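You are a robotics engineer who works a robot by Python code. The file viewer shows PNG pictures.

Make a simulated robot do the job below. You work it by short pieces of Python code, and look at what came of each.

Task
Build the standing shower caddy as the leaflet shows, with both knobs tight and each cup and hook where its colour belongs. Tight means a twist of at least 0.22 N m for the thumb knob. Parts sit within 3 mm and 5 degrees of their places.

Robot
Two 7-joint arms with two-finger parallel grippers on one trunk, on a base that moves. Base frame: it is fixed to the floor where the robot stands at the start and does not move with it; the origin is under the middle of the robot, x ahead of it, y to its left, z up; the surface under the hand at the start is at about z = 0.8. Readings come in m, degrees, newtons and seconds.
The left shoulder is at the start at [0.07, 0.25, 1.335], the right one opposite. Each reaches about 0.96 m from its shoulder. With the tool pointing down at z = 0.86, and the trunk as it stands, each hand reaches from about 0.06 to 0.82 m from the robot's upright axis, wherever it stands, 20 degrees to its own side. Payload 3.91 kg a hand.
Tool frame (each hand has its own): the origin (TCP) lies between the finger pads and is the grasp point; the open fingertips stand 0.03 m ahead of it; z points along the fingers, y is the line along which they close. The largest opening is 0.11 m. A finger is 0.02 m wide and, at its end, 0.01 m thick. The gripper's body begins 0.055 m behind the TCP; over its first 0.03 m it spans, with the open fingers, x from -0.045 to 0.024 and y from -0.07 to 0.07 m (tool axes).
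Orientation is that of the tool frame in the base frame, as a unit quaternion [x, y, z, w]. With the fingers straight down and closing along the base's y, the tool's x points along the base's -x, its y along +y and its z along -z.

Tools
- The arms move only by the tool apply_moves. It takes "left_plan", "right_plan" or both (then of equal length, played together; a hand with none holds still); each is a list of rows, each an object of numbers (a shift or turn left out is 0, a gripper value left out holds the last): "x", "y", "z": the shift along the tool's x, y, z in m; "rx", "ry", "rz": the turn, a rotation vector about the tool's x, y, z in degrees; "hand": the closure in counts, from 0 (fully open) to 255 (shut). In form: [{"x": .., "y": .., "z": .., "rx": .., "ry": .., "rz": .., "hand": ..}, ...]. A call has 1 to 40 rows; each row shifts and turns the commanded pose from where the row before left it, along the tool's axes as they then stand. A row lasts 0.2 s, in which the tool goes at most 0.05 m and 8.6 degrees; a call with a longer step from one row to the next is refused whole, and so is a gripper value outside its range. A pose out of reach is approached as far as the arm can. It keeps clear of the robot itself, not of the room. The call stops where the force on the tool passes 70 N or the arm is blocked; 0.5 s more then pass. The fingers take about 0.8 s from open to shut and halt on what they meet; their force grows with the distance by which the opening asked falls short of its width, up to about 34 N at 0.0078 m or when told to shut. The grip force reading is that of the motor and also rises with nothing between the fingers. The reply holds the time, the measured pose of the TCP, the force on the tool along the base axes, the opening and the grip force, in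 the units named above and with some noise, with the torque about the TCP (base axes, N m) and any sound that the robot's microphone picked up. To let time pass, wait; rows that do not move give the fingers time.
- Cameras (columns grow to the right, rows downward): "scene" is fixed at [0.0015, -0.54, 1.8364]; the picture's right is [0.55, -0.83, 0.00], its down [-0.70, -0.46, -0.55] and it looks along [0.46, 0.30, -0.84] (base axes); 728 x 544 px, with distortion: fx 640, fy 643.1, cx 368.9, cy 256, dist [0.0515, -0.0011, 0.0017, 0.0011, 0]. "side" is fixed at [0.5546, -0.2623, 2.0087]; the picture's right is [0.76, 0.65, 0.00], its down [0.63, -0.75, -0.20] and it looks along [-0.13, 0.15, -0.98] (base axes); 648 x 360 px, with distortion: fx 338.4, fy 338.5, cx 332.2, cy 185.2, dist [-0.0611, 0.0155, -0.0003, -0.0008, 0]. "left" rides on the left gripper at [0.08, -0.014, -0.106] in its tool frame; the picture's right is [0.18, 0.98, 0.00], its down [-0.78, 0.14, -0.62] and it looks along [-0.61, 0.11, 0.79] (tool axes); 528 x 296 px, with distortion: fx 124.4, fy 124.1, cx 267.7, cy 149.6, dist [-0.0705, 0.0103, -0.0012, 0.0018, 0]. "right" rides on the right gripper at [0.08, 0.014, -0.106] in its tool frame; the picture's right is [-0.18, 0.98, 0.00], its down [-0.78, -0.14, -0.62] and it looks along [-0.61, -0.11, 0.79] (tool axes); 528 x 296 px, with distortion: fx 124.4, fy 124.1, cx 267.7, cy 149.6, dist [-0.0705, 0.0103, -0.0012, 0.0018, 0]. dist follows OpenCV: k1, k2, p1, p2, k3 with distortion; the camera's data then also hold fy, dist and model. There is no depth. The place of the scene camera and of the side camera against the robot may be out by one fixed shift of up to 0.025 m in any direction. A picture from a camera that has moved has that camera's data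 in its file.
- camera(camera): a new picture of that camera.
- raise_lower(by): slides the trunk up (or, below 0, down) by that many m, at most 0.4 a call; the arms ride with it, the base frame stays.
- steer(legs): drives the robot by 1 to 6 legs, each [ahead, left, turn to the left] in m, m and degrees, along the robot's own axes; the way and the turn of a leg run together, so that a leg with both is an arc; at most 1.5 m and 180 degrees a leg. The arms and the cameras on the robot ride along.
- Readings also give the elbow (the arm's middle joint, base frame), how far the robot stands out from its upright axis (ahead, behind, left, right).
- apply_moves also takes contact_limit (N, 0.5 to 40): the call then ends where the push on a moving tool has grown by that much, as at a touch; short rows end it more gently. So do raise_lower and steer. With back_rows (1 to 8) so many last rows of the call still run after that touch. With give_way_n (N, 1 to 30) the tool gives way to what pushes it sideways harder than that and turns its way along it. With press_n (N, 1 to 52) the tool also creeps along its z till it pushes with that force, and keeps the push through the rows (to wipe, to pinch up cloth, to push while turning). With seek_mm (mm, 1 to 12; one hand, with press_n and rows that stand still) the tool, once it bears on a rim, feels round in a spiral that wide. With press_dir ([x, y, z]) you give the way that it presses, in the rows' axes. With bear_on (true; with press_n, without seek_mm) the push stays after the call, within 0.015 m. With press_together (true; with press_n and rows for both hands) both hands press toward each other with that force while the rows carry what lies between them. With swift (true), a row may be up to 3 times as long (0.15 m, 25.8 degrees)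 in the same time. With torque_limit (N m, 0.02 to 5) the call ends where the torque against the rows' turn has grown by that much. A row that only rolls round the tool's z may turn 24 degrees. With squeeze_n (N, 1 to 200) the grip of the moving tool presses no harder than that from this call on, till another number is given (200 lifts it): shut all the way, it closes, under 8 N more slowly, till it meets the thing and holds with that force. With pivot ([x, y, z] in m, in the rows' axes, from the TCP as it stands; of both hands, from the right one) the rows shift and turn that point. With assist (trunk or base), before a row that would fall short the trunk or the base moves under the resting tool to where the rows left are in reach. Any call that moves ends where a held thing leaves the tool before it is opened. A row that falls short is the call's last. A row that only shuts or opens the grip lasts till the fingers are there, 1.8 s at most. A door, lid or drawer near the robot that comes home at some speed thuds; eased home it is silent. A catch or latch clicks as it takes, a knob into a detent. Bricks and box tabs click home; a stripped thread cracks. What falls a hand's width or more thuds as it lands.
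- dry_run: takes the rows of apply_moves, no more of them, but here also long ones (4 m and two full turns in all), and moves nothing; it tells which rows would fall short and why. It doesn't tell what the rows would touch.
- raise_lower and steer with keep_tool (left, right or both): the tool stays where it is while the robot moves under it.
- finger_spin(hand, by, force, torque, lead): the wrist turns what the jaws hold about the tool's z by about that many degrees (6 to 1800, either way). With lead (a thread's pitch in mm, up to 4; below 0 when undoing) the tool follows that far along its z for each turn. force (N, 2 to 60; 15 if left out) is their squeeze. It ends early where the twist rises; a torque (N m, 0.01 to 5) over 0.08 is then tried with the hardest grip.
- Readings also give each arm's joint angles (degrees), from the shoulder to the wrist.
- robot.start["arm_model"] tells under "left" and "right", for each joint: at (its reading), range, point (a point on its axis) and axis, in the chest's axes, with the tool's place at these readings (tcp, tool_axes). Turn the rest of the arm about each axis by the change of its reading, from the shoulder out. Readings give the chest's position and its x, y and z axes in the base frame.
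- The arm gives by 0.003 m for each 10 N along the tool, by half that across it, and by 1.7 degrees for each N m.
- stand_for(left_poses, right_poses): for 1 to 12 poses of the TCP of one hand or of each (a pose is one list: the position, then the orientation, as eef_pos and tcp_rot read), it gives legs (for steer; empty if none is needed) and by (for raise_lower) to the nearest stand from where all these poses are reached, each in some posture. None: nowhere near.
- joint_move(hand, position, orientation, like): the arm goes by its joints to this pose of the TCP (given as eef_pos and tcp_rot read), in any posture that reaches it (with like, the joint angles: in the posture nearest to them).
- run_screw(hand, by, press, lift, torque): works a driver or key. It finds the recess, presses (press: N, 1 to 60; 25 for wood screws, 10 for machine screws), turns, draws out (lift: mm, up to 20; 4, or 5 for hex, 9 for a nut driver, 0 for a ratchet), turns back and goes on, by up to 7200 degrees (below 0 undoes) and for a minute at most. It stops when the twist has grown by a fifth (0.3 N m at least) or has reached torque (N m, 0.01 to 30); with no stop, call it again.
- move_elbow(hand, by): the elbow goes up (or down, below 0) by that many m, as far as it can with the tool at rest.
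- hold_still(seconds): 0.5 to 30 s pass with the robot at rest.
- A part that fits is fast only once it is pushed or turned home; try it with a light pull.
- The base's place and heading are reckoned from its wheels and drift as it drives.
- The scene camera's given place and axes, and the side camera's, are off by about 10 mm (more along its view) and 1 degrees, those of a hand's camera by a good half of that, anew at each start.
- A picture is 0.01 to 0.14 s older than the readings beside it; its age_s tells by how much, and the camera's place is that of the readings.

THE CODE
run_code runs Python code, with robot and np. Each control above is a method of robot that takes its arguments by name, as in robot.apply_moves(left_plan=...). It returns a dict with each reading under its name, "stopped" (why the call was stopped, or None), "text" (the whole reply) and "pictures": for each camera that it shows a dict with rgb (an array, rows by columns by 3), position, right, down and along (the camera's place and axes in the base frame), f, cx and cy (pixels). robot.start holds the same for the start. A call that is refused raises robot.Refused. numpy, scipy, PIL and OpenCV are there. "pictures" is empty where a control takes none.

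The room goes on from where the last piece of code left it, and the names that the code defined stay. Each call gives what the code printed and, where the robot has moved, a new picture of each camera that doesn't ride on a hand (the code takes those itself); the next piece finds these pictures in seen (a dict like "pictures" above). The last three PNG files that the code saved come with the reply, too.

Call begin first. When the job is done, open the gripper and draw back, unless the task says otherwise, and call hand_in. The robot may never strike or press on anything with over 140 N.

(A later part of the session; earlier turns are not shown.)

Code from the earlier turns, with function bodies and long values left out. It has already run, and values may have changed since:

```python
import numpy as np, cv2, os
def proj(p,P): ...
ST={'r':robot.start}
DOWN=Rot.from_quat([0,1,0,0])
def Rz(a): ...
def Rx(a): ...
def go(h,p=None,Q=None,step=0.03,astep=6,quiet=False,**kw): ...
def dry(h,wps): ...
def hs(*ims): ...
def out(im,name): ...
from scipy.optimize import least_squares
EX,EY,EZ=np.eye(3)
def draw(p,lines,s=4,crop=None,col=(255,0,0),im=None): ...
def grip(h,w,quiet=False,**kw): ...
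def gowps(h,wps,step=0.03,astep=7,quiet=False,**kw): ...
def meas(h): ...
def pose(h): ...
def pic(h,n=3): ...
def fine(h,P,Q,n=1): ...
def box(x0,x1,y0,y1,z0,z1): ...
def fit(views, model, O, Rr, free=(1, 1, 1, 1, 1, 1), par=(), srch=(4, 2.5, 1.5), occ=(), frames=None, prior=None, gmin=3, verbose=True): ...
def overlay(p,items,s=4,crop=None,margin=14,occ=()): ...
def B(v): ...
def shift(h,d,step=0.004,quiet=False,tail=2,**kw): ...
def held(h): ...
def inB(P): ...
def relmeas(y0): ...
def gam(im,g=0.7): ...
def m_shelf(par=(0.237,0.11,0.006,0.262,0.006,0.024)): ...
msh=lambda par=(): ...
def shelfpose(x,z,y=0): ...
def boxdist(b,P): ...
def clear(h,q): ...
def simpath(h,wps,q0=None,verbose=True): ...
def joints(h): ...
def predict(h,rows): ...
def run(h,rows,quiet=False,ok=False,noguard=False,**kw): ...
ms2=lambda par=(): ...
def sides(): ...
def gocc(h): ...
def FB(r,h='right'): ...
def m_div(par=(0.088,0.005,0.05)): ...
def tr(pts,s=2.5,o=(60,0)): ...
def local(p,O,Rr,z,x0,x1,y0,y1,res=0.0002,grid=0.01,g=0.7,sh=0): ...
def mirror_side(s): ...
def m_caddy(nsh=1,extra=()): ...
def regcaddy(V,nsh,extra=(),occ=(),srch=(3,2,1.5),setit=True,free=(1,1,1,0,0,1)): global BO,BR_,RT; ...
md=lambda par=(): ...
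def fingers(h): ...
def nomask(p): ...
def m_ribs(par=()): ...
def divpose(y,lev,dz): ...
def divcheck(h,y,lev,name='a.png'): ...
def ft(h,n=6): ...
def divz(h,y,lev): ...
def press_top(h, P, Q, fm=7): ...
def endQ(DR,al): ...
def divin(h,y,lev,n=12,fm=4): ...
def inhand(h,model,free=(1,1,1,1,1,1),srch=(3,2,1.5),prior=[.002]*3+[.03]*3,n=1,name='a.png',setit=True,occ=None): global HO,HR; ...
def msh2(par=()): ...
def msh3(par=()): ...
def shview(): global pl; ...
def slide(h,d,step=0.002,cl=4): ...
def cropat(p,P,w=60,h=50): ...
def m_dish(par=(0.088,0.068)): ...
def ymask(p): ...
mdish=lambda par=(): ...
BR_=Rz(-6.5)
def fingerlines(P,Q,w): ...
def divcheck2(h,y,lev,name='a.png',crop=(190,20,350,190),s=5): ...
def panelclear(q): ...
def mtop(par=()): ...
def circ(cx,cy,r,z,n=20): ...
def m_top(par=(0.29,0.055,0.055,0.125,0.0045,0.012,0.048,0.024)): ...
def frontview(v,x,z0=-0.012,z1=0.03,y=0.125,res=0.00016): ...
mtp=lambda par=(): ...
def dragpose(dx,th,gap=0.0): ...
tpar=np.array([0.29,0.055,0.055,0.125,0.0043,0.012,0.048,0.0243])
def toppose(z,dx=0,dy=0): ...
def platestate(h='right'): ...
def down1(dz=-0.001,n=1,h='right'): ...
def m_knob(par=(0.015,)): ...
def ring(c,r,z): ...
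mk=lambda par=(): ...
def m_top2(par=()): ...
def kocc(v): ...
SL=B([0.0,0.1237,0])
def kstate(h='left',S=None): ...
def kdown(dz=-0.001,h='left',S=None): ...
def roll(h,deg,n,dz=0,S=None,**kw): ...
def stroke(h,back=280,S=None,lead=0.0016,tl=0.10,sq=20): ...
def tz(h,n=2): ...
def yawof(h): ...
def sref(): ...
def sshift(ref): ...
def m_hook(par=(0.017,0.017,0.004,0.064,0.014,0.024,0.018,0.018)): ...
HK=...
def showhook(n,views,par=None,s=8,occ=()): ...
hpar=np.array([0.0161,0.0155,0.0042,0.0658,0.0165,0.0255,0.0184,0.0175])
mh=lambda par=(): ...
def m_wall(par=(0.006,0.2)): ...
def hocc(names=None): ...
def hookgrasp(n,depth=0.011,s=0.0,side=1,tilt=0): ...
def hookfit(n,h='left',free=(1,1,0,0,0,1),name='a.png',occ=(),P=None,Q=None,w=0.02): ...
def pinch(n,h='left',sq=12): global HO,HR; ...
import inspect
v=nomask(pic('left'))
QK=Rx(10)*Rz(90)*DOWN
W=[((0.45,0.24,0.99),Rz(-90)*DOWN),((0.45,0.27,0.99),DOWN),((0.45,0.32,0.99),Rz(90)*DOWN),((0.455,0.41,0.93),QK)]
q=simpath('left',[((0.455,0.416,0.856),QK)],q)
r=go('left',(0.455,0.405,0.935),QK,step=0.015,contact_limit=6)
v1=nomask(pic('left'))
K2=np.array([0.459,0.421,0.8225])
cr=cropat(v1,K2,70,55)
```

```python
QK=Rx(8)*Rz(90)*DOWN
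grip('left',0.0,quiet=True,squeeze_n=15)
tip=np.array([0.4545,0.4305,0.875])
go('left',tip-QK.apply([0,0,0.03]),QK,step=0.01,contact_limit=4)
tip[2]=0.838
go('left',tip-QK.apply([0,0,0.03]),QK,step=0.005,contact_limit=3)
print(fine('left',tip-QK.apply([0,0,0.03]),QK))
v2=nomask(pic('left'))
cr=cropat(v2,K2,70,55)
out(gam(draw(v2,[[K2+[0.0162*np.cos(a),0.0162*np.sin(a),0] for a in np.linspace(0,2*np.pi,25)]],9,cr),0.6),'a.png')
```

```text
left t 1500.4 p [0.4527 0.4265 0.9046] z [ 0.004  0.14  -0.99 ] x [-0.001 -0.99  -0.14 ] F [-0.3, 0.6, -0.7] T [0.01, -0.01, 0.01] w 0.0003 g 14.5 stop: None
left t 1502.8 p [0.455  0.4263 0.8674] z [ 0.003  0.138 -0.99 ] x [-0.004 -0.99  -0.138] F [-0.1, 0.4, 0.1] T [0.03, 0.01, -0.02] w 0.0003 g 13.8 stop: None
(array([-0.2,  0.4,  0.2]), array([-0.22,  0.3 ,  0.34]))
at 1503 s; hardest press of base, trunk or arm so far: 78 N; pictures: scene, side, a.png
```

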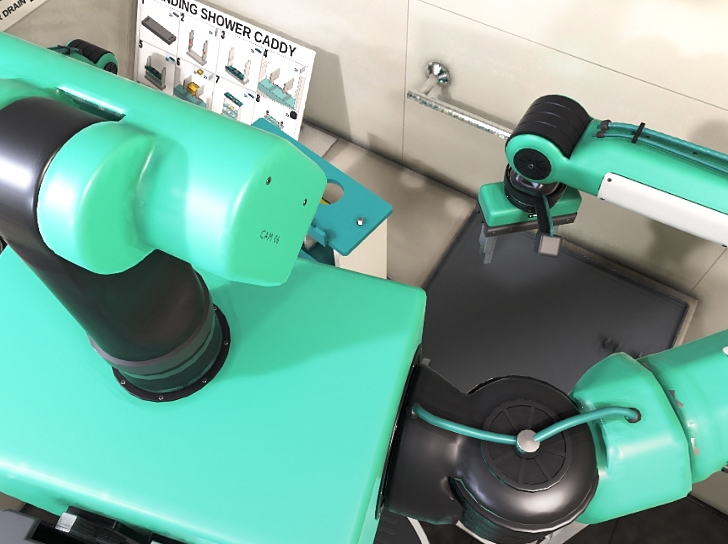

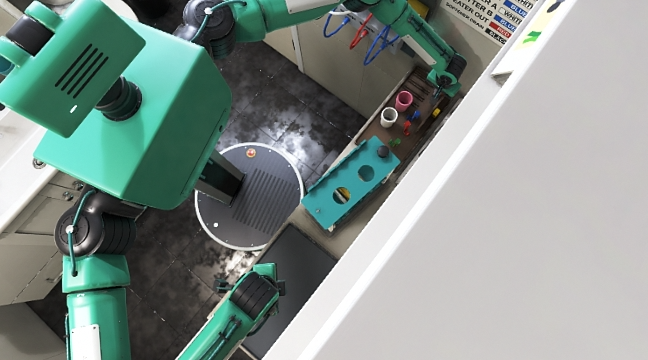

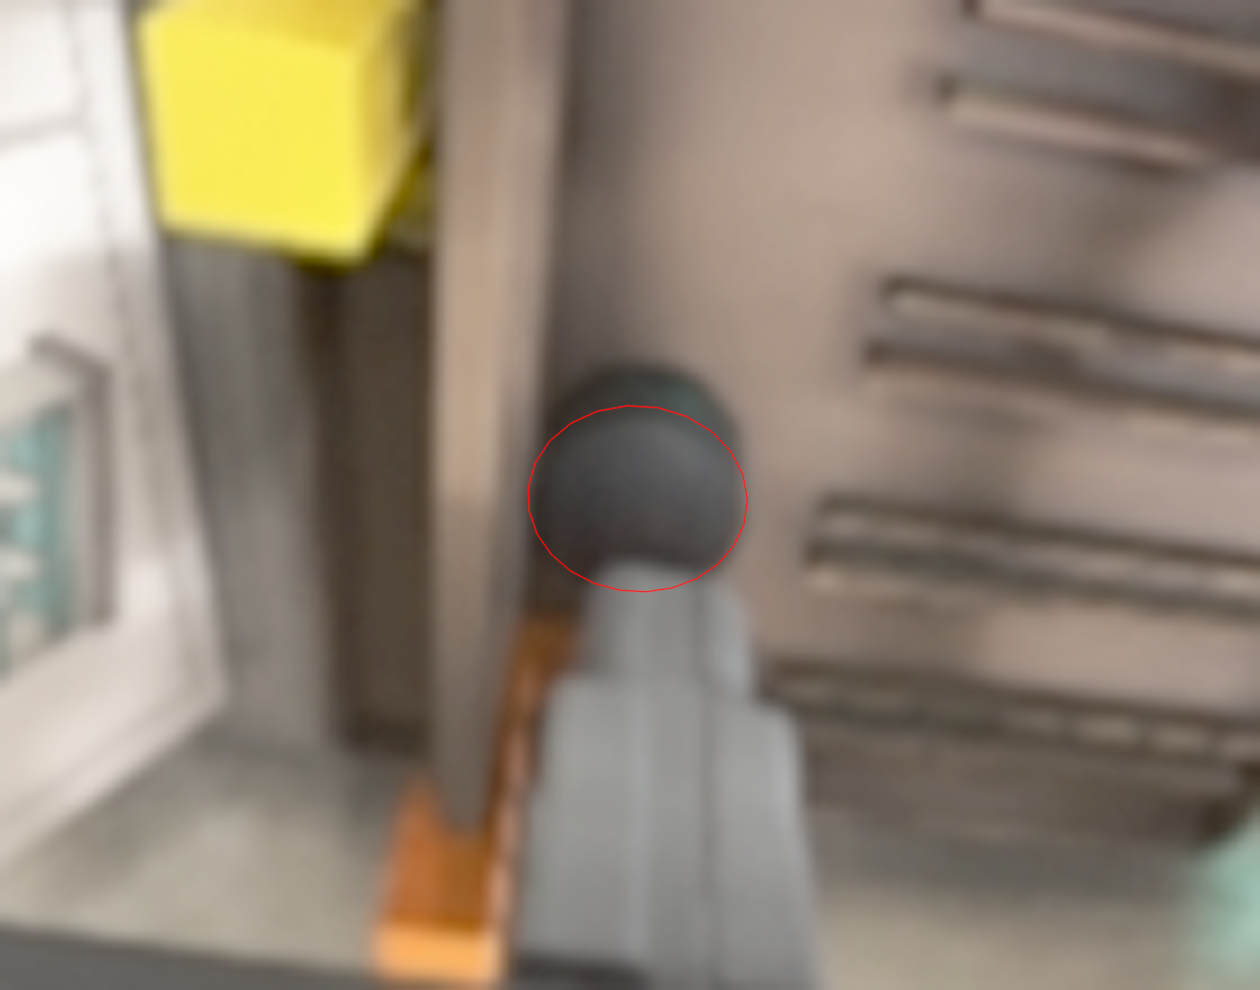

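```python
F0,T0=ft('left',3)
def kd(d,h='left'):
    r=shift(h,d,step=0.002,quiet=True,tail=4); F=np.array(r[h+'_wrist_force'])-BR_.apply(F0); pm,Rm=meas(h)
    print(np.round(pm+Rm.apply([0,0,0.03]),4),np.round(F,1),r['stopped']); return F
kd([0,0,-0.006])
for i in range(9):
    F=kd([0,0,-0.001])
    if F[2]>2.0: break
kd([0,-0.005,0]);kd([0,-0.005,0])
v2=nomask(pic('left'))
cr=cropat(v2,K2,70,55)
out(gam(draw(v2,[[K2+[0.0162*np.cos(a),0.0162*np.sin(a),0] for a in np.linspace(0,2*np.pi,25)]],9,cr),0.6),'a.png')
```

```text
[0.4549 0.4306 0.832 ] [ 0.  -0.4 -0.4] None
[0.4544 0.4305 0.8308] [-0.5 -0.1  0.1] None
[0.455  0.4306 0.8287] [-1.1 -0.2 -0.4] None
[0.4551 0.4309 0.8282] [-0.3 -0.6 -0.3] None
[0.4545 0.4311 0.8273] [-0.3 -0.2  0.6] None
[0.4539 0.4317 0.8275] [-0.2 -0.5 -0.2] None
[0.4544 0.4313 0.8273] [-0.8 -0.1  0.6] None
[0.4545 0.4308 0.8269] [-1.5 -1.1  4.5] None
[0.4557 0.4274 0.8267] [-1.1  1.6  5.3] None
[0.4546 0.4212 0.8257] [-0.5  2.4  5.4] None
at 1517 s; hardest press of base, trunk or arm so far: 78 N; pictures: scene, side, a.png
```

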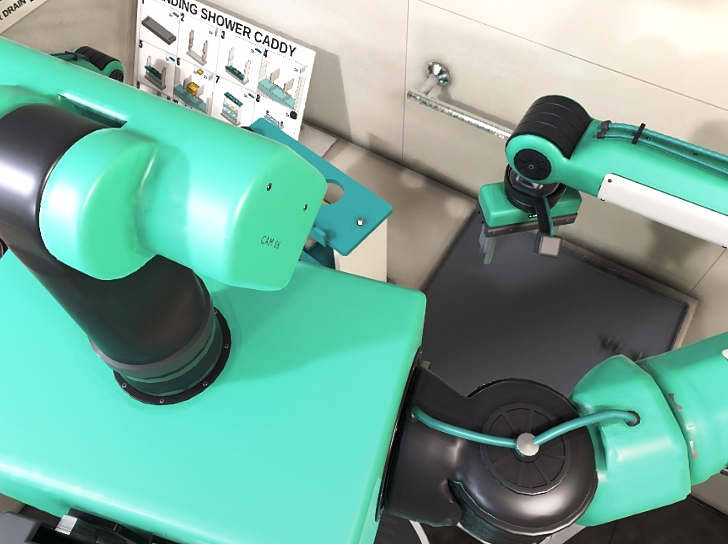

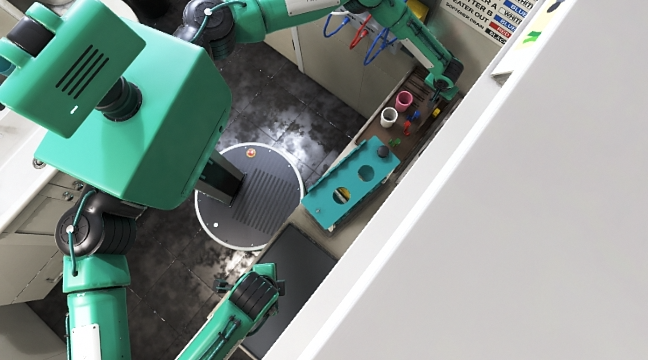

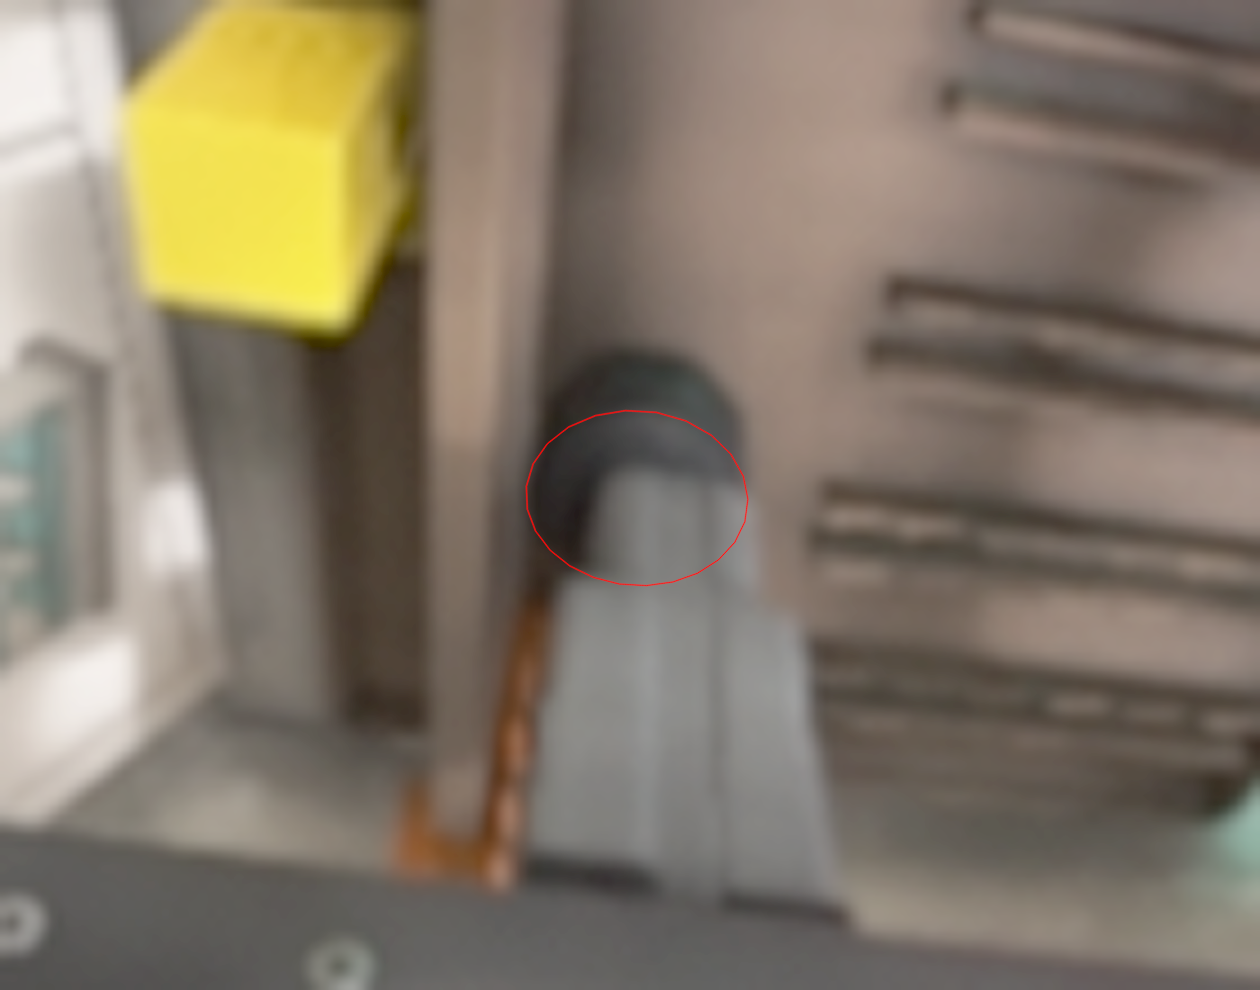

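```python
def kl(K,r=0.0162):
    return [[np.array([K[0]+r*np.cos(a),K[1]+r*np.sin(a),z]) for a in np.linspace(0,2*np.pi,25)] for z in (0.8065,0.8225)]
kd([0,-0.005,0])
v3=nomask(pic('left'))
ims=[gam(draw(v,kl(K2),12,cropat(v,K2,25,28)),0.55) for v in (v1,v2,v3)]
out(hs(*ims),'a.png')
```

```text
[0.4555 0.4158 0.8264] [-2.6  0.7  6.5] None
at 1519 s; hardest press of base, trunk or arm so far: 78 N; pictures: scene, side, a.png
```

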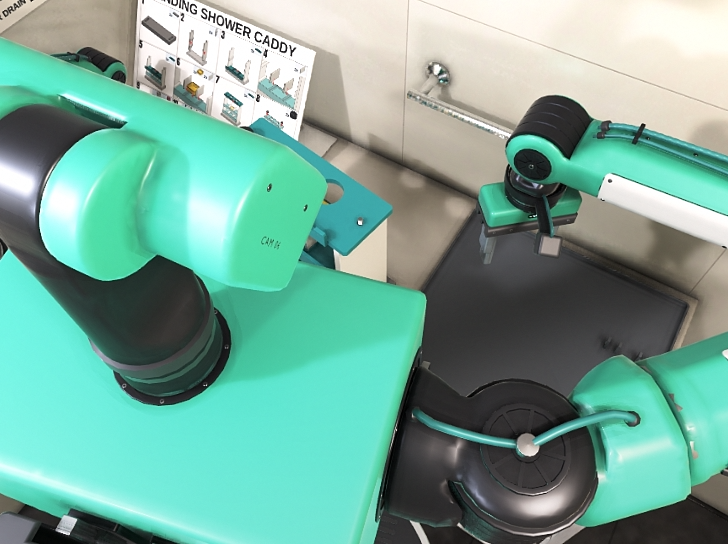

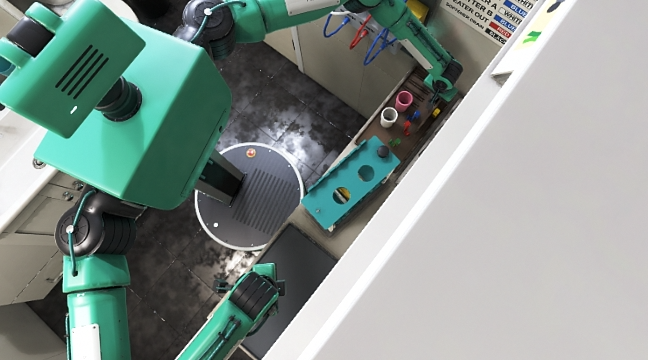

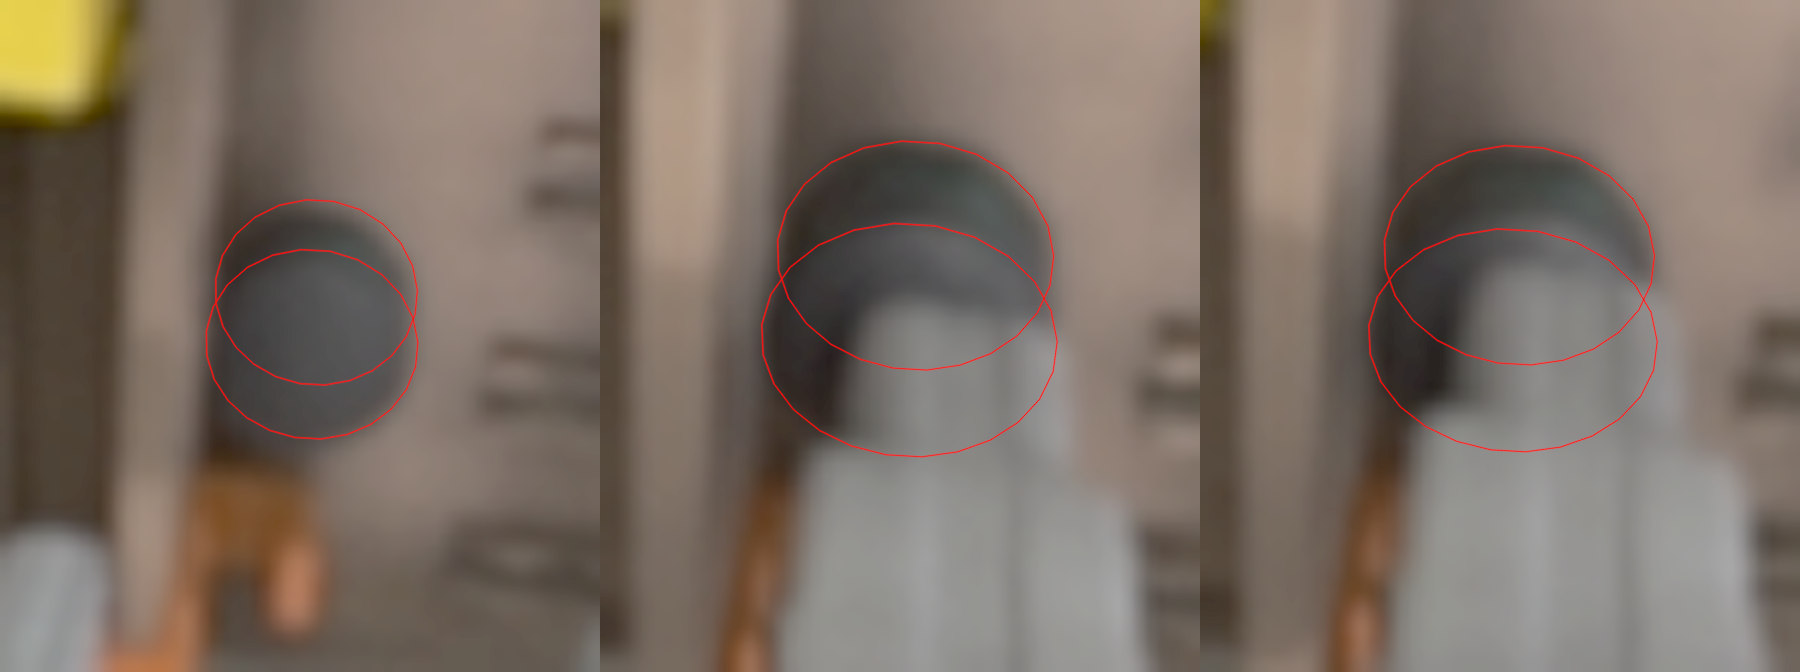

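```python
shift('left',[0,0,0.006],step=0.002,quiet=True)
go('left',(0.4545,0.405,0.94),QK,step=0.012,quiet=True) if False else None
shift('left',[0,0,0.075],step=0.008,quiet=True)
QG=Rz(-3)*DOWN
W=[((0.452,0.385,0.955),Rz(60)*DOWN),((0.454,0.385,0.955),QG),((0.4545,0.398,0.92),QG),((0.4545,0.398,0.845),QG)]
q=None
for w in W:
    q=simpath('left',[w],q); print('   panel',panelclear(q))
print(hpar)
```

```text
[  83.   58. -110.   67.   97.  -65.   51.] elbow [0.12 0.31 1.3 ] wrist [0.45 0.38 1.15] m 35 e 0.0 clear 0.246 None
   panel (np.float64(0.003), np.float64(0.05))
[  82.   58. -108.   67.   96.  -66.  -12.] elbow [0.12 0.31 1.29] wrist [0.45 0.38 1.15] m 38 e 0.0 clear 0.25 None
   panel (np.float64(0.004), np.float64(0.05))
[  78.   55. -108.   61.   98.  -63.  -16.] elbow [0.14 0.31 1.28] wrist [0.45 0.4  1.11] m 39 e 0.0 clear 0.247 None
   panel (np.float64(0.001), np.float64(0.037))
[  70.   49. -107.   51.  101.  -57.  -20.] elbow [0.16 0.29 1.23] wrist [0.45 0.4  1.04] m 39 e 0.0 clear 0.224 None
   panel (np.float64(0.012), np.float64(0.037))
[0.0161 0.0155 0.0042 0.0658 0.0165 0.0255 0.0184 0.0175]
at 1522 s; hardest press of base, trunk or arm so far: 78 N; pictures: scene, side
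```

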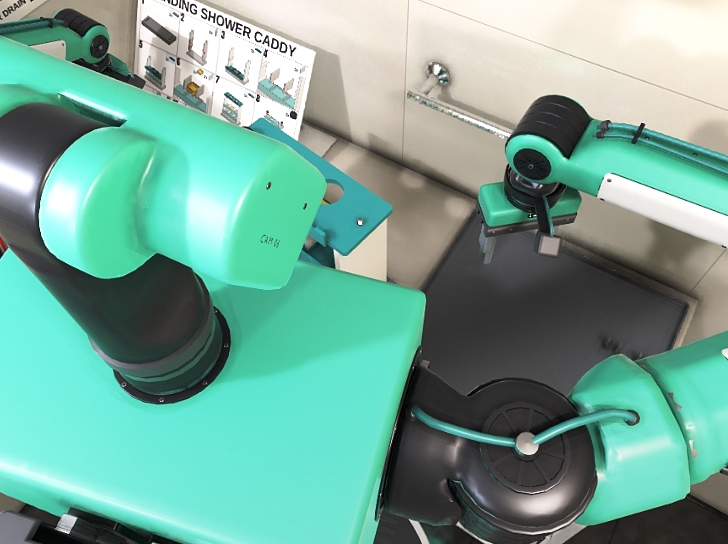

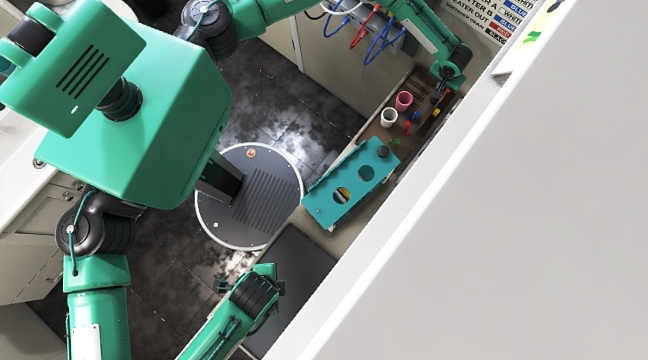

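```python
r=gowps('left',W[:2],step=0.015,astep=6,contact_limit=6)
grip('left',0.080,quiet=True)
r=go('left',(0.4545,0.397,0.915),QG,step=0.01,contact_limit=4)
v4=nomask(pic('left'))
K2=np.array([0.459,0.4205,0.8225])
PG=np.array([0.4545,0.398,0.845])
cr=cropat(v4,K2,70,55)
im=gam(draw(v4,kl(K2),9,cr),0.6)
out(draw(v4,fingerlines(PG,QG,0.08),9,cr,(255,255,0),im),'a.png')
out(gam(draw(v4,[],2.4),0.7),'b.png')
```

```text
left t 1527.0 p [0.4558 0.3842 0.9548] z [ 0.  0. -1.] x [-0.998  0.056  0.   ] F [-0.7, -0.1, 0.4] T [0.01, -0.03, 0.0] w 0.0003 g 14.5 stop: None
left t 1530.1 p [0.454  0.3966 0.9162] z [-0.004  0.004 -1.   ] x [-0.998  0.06   0.004] F [-1.2, 0.0, 0.6] T [0.02, 0.0, 0.01] w 0.0802 g 0.1 stop: None
at 1530 s; hardest press of base, trunk or arm so far: 78 N; pictures: scene, side, a.png, b.png
```

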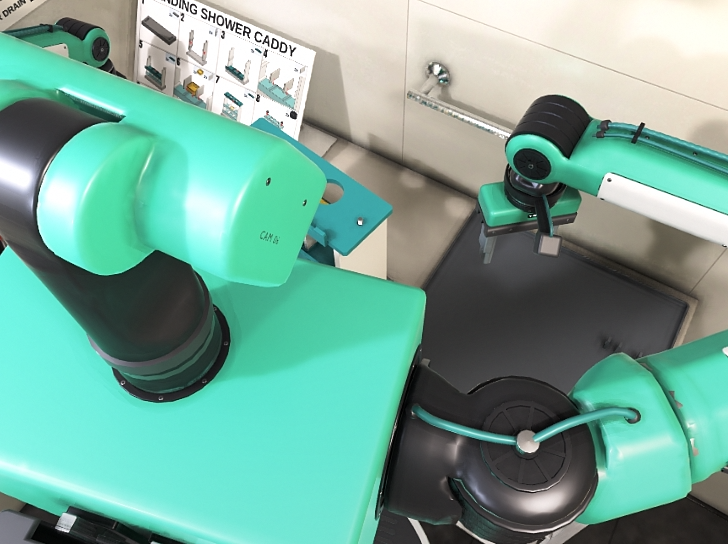

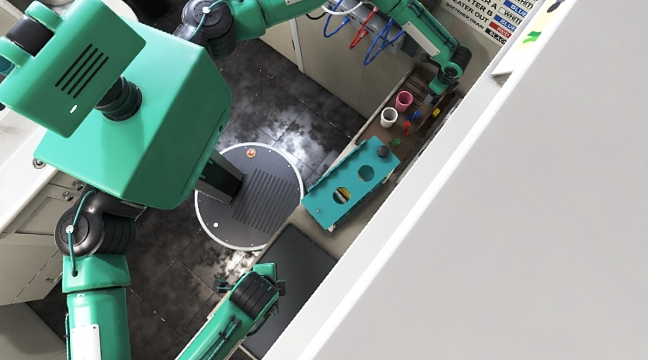

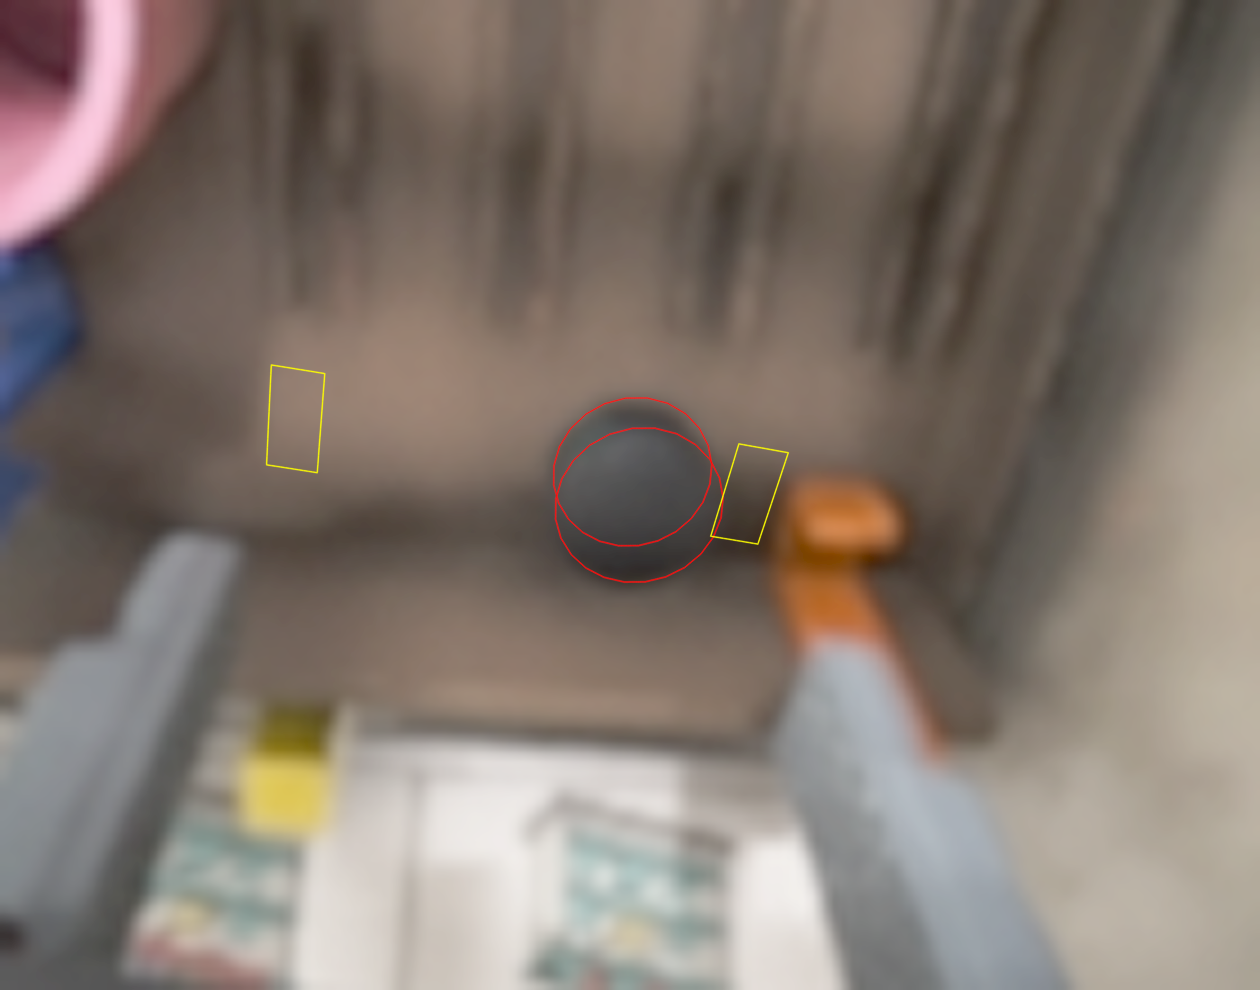

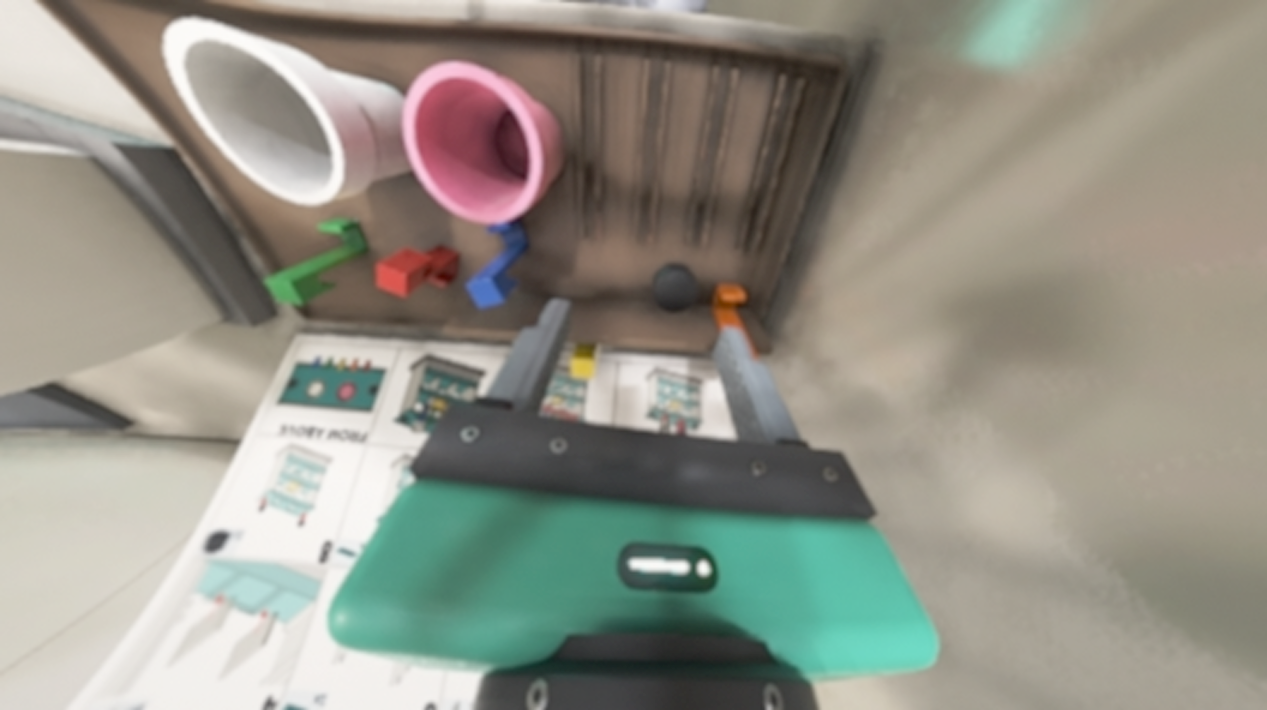

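```python
PG=np.array([0.4545,0.3985,0.8445])
r=go('left',PG+[0,0,0.03],QG,step=0.005,contact_limit=3)
print(fine('left',PG+[0,0,0.03],QG))
if not r['stopped']:
    r=go('left',PG,QG,step=0.003,contact_limit=2.5)
v5=nomask(pic('left'))
cr=cropat(v5,K2,70,55)
out(gam(draw(v5,kl(K2),9,cr),0.6),'a.png')
```

```text
left t 1532.6 p [0.4545 0.3992 0.8742] z [-0.002 -0.004 -1.   ] x [-0.999  0.05   0.002] F [0.6, -0.2, 0.1] T [-0.03, 0.03, 0.01] w 0.0802 g 0.0 stop: None
(array([-0.1,  0. ,  0.4]), array([-0.06, -0.04,  0.21]))
left t 1536.1 p [0.4542 0.3995 0.8439] z [ 0.006  0.002 -1.   ] x [-0.998  0.058 -0.006] F [0.6, -0.7, -0.2] T [0.01, 0.01, 0.01] w 0.0802 g 0.0 stop: None
at 1536 s; hardest press of base, trunk or arm so far: 78 N; pictures: scene, side, a.png
```

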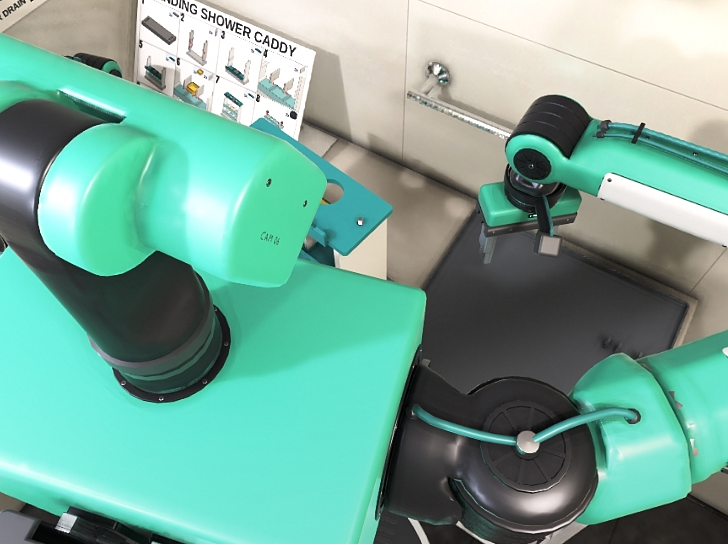

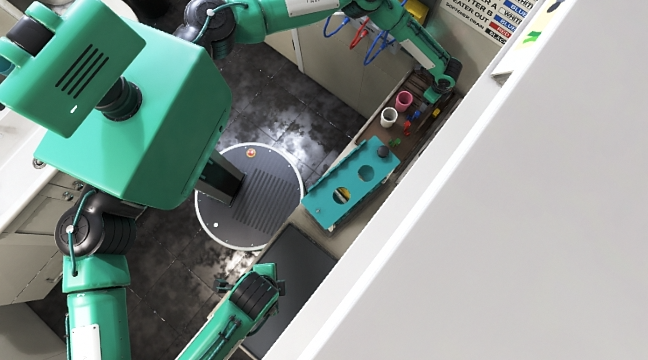

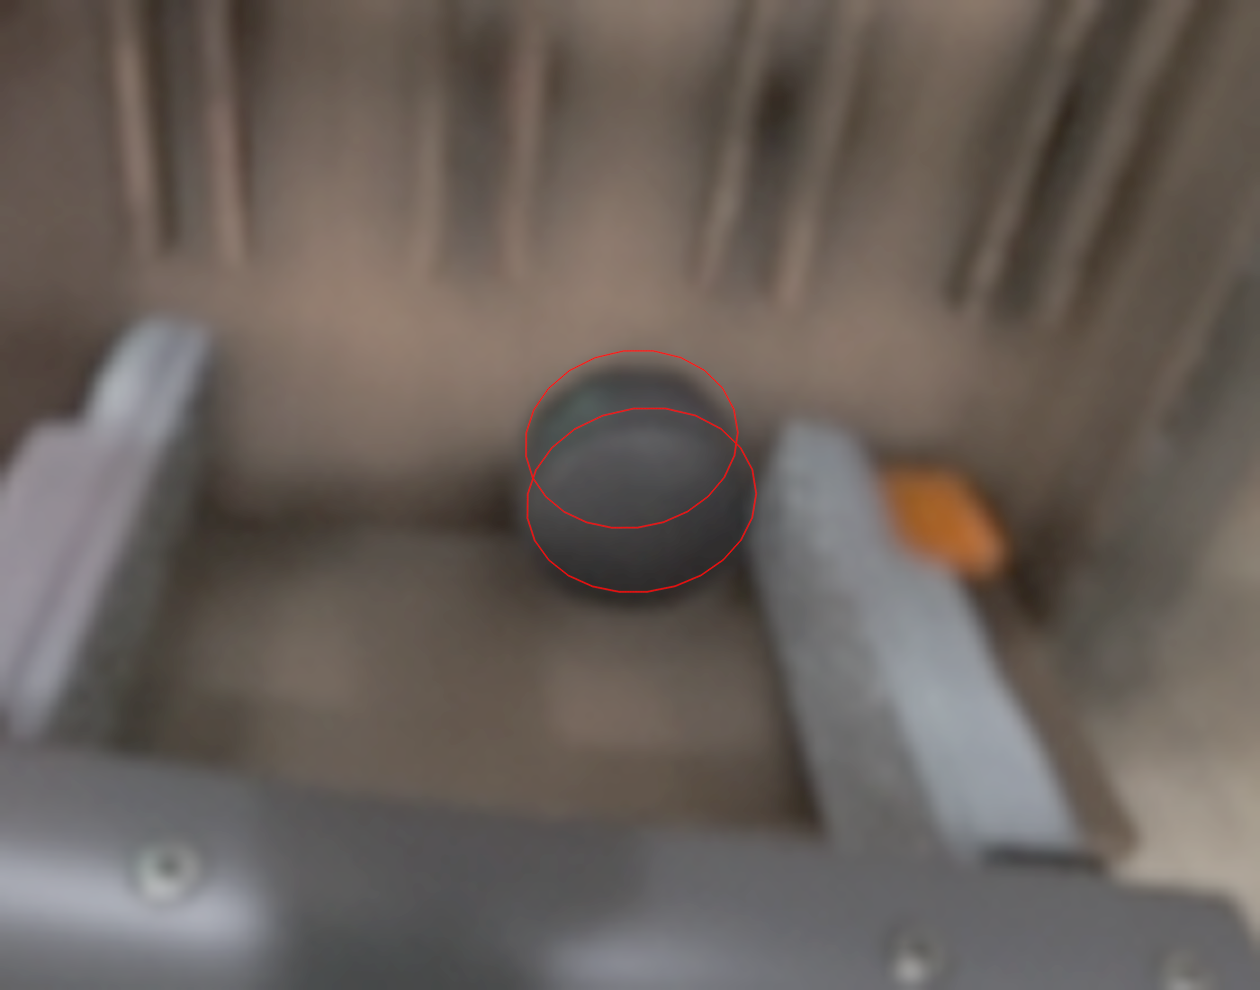

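```python
grip('left',0.074,quiet=True); grip('left',0.068,quiet=False)
shift('left',[0.001,0,-0.004],step=0.002,quiet=False)
for w in (0.062,0.056,0.050,0.044): grip('left',w,quiet=True)
shift('left',[0,-0.006,0],step=0.002,quiet=False)
shift('left',[0,0.004,0],step=0.002,quiet=False)
v5=nomask(pic('left'))
p,_=pose('left')
K2=np.array([0.4595,p[1]+0.001,0.8225])
cr=cropat(v5,K2,50,45)
out(gam(draw(v5,kl(K2),10,cr),0.6),'a.png')
```

```text
left t 1537.5 p [0.4535 0.3992 0.8435] z [ 0.002 -0.002 -1.   ] x [-0.998  0.06  -0.002] F [0.1, -0.2, 0.1] T [0.0, 0.01, -0.01] w 0.0681 g 0.0 stop: None
left t 1538.6 p [0.4556 0.3972 0.8412] z [-0.    -0.002 -1.   ] x [-0.998  0.06  -0.   ] F [1.1, 0.6, -0.1] T [0.02, 0.01, 0.03] w 0.0681 g 0.1 stop: None
left t 1542.4 p [0.4556 0.3937 0.8404] z [-0.    -0.002 -1.   ] x [-0.998  0.06  -0.   ] F [0.1, 0.3, 0.6] T [-0.01, -0.01, -0.02] w 0.0438 g 0.1 stop: None
left t 1543.4 p [0.4545 0.3961 0.8406] z [ 0.002 -0.006 -1.   ] x [-0.998  0.06  -0.002] F [0.7, 0.5, -0.2] T [0.03, 0.02, 0.0] w 0.0438 g 0.1 stop: None
at 1543 s; hardest press of base, trunk or arm so far: 78 N; pictures: scene, side, a.png
```

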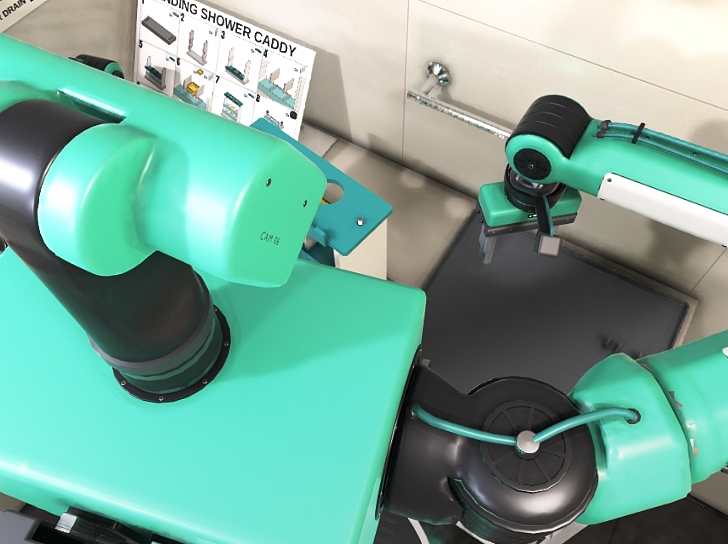

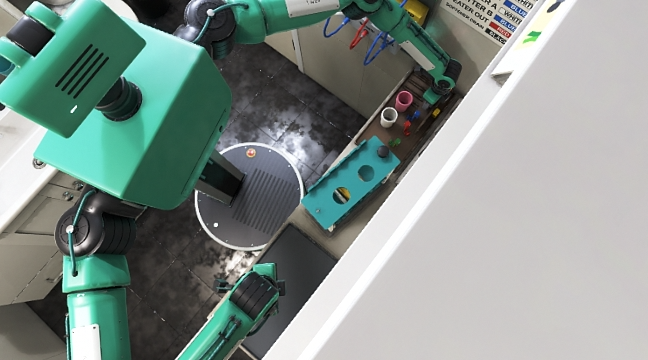

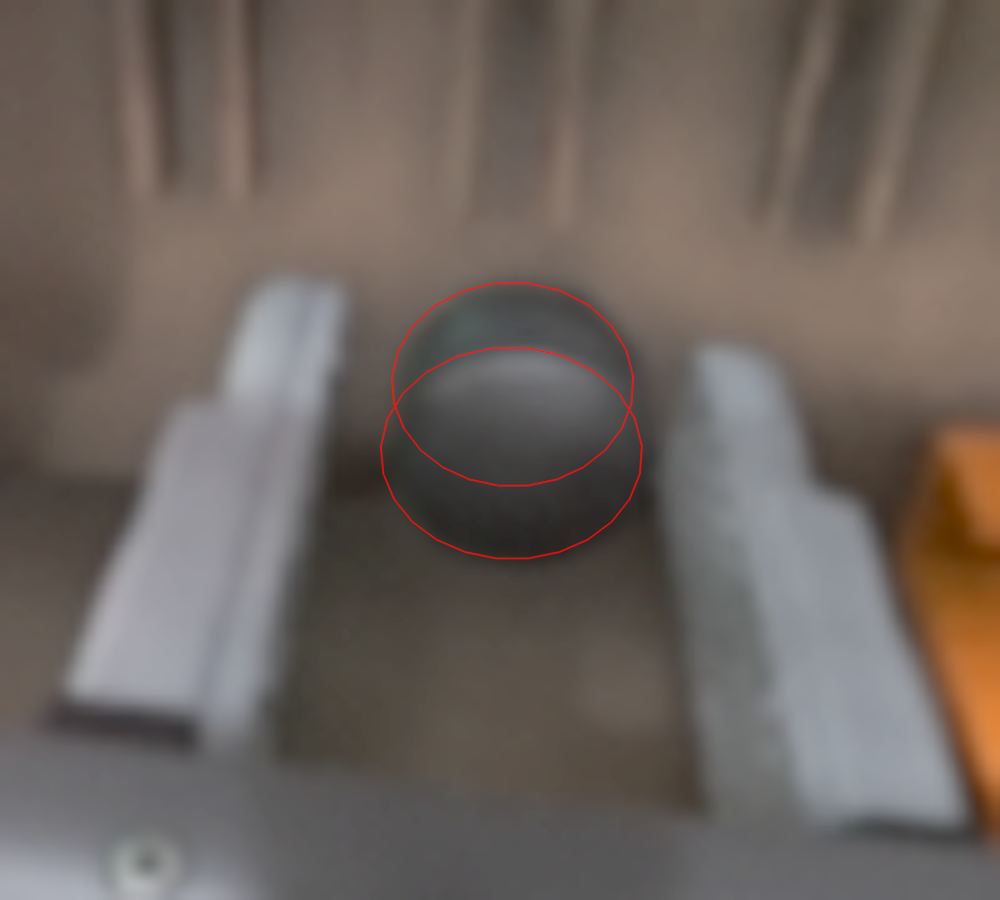

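```python
def mk2(par=()):
    r=0.0162
    return [box(-.001,.001,-.001,.001,-.02,-.01)],circ(0,0,r,0,24)
def knobfit(v,K,z1=0.8225,z0=0.8065):
    # silhouette fit: radial edge search around the hull of the two circles
    def hull(K,r):
        a=np.linspace(0,2*np.pi,90,endpoint=False)
        P=np.r_[np.c_[K[0]+r*np.cos(a),K[1]+r*np.sin(a),np.full(90,z0)],np.c_[K[0]+r*np.cos(a),K[1]+r*np.sin(a),np.full(90,z1)]]
        return proj(v,P)
    uv=hull(K,0.0162); c=uv.mean(0); g=v['rgb'].astype(np.float32).mean(2)
    ang=np.radians(np.arange(0,360,10)); D=np.c_[np.cos(ang),np.sin(ang)]
    sup=(uv@D.T); idx=sup.argmax(0); pts=uv[idx]; ts=np.arange(-3,3.01,0.25)
    q=pts[:,None]+D[:,None]*ts[None,:,None]; prof=cv2.remap(g,q[...,0].astype(np.float32),q[...,1].astype(np.float32),cv2.INTER_CUBIC)
    gr=prof[:,4:]-prof[:,:-4]; j=gr.argmax(1); off=ts[2:-2][j]; w=np.clip(gr.max(1),0,12)
    tgt=(pts*D).sum(1)+off
    s=least_squares(lambda x:((hull(x[:2],x[2])@D.T).max(0)-tgt)*np.sqrt(w),[K[0],K[1],0.0162],x_scale=1e-3,loss='soft_l1')
    return s.x
print(knobfit(v5,K2))
go('left',(0.460,0.3985,0.8392),QG,step=0.002,contact_limit=3)
print(fine('left',np.array((0.460,0.3985,0.8392)),QG))
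v5=nomask(pic('left')); x=knobfit(v5,K2); print(x, v5['tR'].inv().apply(np.r_[x[:2],0.8065]-v5['tp']))
K2[:2]=x[:2]
cr=cropat(v5,K2,50,45)
out(gam(draw(v5,kl(K2),10,cr),0.6),'a.png')
```

```text
[0.4599 0.399  0.0168]
left t 1544.6 p [0.4602 0.399  0.838 ] z [ 0.002  0.008 -1.   ] x [-0.999  0.052 -0.002] F [-0.4, -0.4, 0.4] T [0.02, -0.01, 0.01] w 0.0438 g 0.1 stop: None
(array([ 0.2, -0.1,  0.1]), array([-0.02,  0.18,  0.12]))
[0.4599 0.3973 0.017 ] [ 0.0001 -0.0011  0.0328]
at 1545 s; hardest press of base, trunk or arm so far: 78 N; pictures: scene, side, a.png
```

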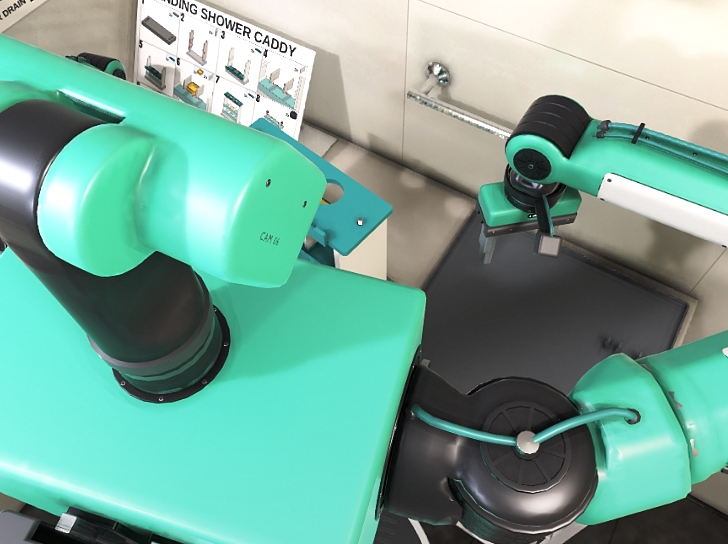

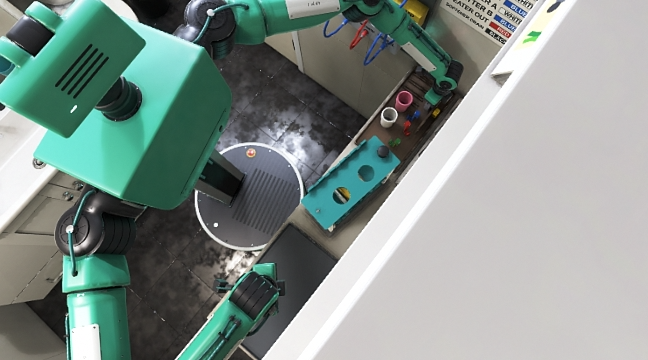

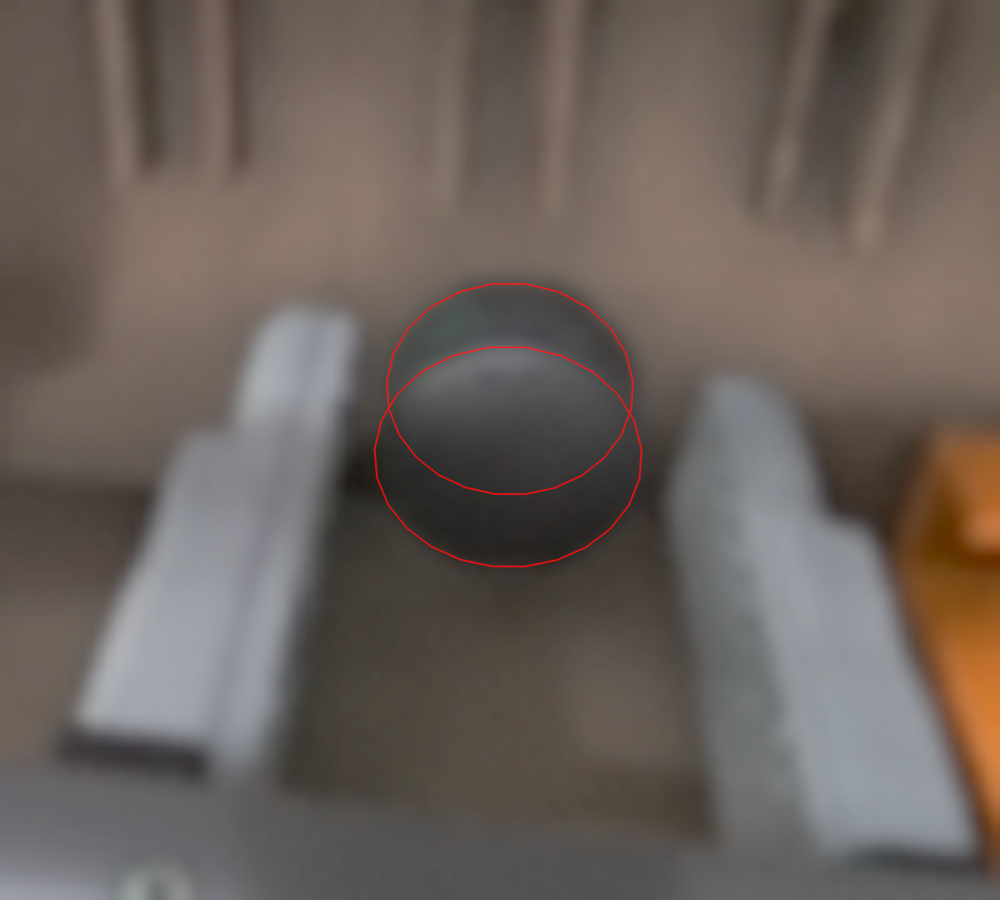

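```python
r=grip('left',0.0,squeeze_n=20)
p,Rr=pose('left'); HO=np.array([0,0,p[2]-0.8065]); HR=Rr.inv(); print(HO)
shift('left',[-0.003,0,0.02],step=0.003,quiet=True,contact_limit=4)
r=shift('left',[-0.003,-0.005,0.08],step=0.008,quiet=False,contact_limit=4)
print(pose('right')[0],ST['r']['right_joint angles'])
simpath('right',[((0.45,-0.53,1.15),Rz(45)*DOWN)])
SR=B((0,-0.125,0))
W=[((0.45,0.30,1.04),QG),((0.44,0.20,1.17),QG),((0.44,0.0,1.17),QG),(SR+[0,0,0.32],Rz(90)*DOWN),(SR+[0,0,0.28],Rz(90)*DOWN)]
q=None
for w in W:
    q=simpath('left',[w],q); print('   panel',panelclear(q))
print(SL, inB(SL))
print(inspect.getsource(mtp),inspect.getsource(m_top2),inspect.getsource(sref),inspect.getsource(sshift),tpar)
```

```text
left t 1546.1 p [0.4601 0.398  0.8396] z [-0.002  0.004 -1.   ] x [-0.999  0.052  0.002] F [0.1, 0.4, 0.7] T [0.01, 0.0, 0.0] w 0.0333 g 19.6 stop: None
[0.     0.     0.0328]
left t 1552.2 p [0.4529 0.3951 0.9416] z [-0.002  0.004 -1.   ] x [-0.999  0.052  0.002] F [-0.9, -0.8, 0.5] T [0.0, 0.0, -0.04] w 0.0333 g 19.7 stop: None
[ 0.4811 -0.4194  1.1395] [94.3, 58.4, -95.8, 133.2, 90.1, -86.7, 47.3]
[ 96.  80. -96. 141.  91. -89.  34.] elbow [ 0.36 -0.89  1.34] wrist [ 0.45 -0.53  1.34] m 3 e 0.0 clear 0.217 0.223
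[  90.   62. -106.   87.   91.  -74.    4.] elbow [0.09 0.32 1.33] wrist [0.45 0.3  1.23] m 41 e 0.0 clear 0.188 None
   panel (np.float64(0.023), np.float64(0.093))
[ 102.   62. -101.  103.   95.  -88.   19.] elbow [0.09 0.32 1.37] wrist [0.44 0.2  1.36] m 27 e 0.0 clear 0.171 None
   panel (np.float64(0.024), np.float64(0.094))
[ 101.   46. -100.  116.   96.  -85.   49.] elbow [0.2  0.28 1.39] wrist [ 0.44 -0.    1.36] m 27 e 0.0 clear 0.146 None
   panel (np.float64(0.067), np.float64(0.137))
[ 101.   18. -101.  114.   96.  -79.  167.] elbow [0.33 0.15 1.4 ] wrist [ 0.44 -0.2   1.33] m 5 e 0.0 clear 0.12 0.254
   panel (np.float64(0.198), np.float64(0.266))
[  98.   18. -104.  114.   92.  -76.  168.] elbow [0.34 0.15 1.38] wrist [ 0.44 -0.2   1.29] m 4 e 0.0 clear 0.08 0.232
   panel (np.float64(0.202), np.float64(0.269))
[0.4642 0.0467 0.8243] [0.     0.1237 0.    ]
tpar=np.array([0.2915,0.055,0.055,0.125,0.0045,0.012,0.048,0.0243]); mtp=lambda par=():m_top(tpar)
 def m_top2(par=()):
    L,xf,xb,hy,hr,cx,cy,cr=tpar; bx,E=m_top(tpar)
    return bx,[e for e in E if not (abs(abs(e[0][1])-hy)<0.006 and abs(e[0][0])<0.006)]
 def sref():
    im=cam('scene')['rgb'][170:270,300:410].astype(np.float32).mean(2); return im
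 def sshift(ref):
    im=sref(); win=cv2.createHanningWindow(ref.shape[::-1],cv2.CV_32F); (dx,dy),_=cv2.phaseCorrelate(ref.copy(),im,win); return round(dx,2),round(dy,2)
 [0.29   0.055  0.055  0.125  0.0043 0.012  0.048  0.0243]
at 1552 s; hardest press of base, trunk or arm so far: 78 N; pictures: scene, side
```

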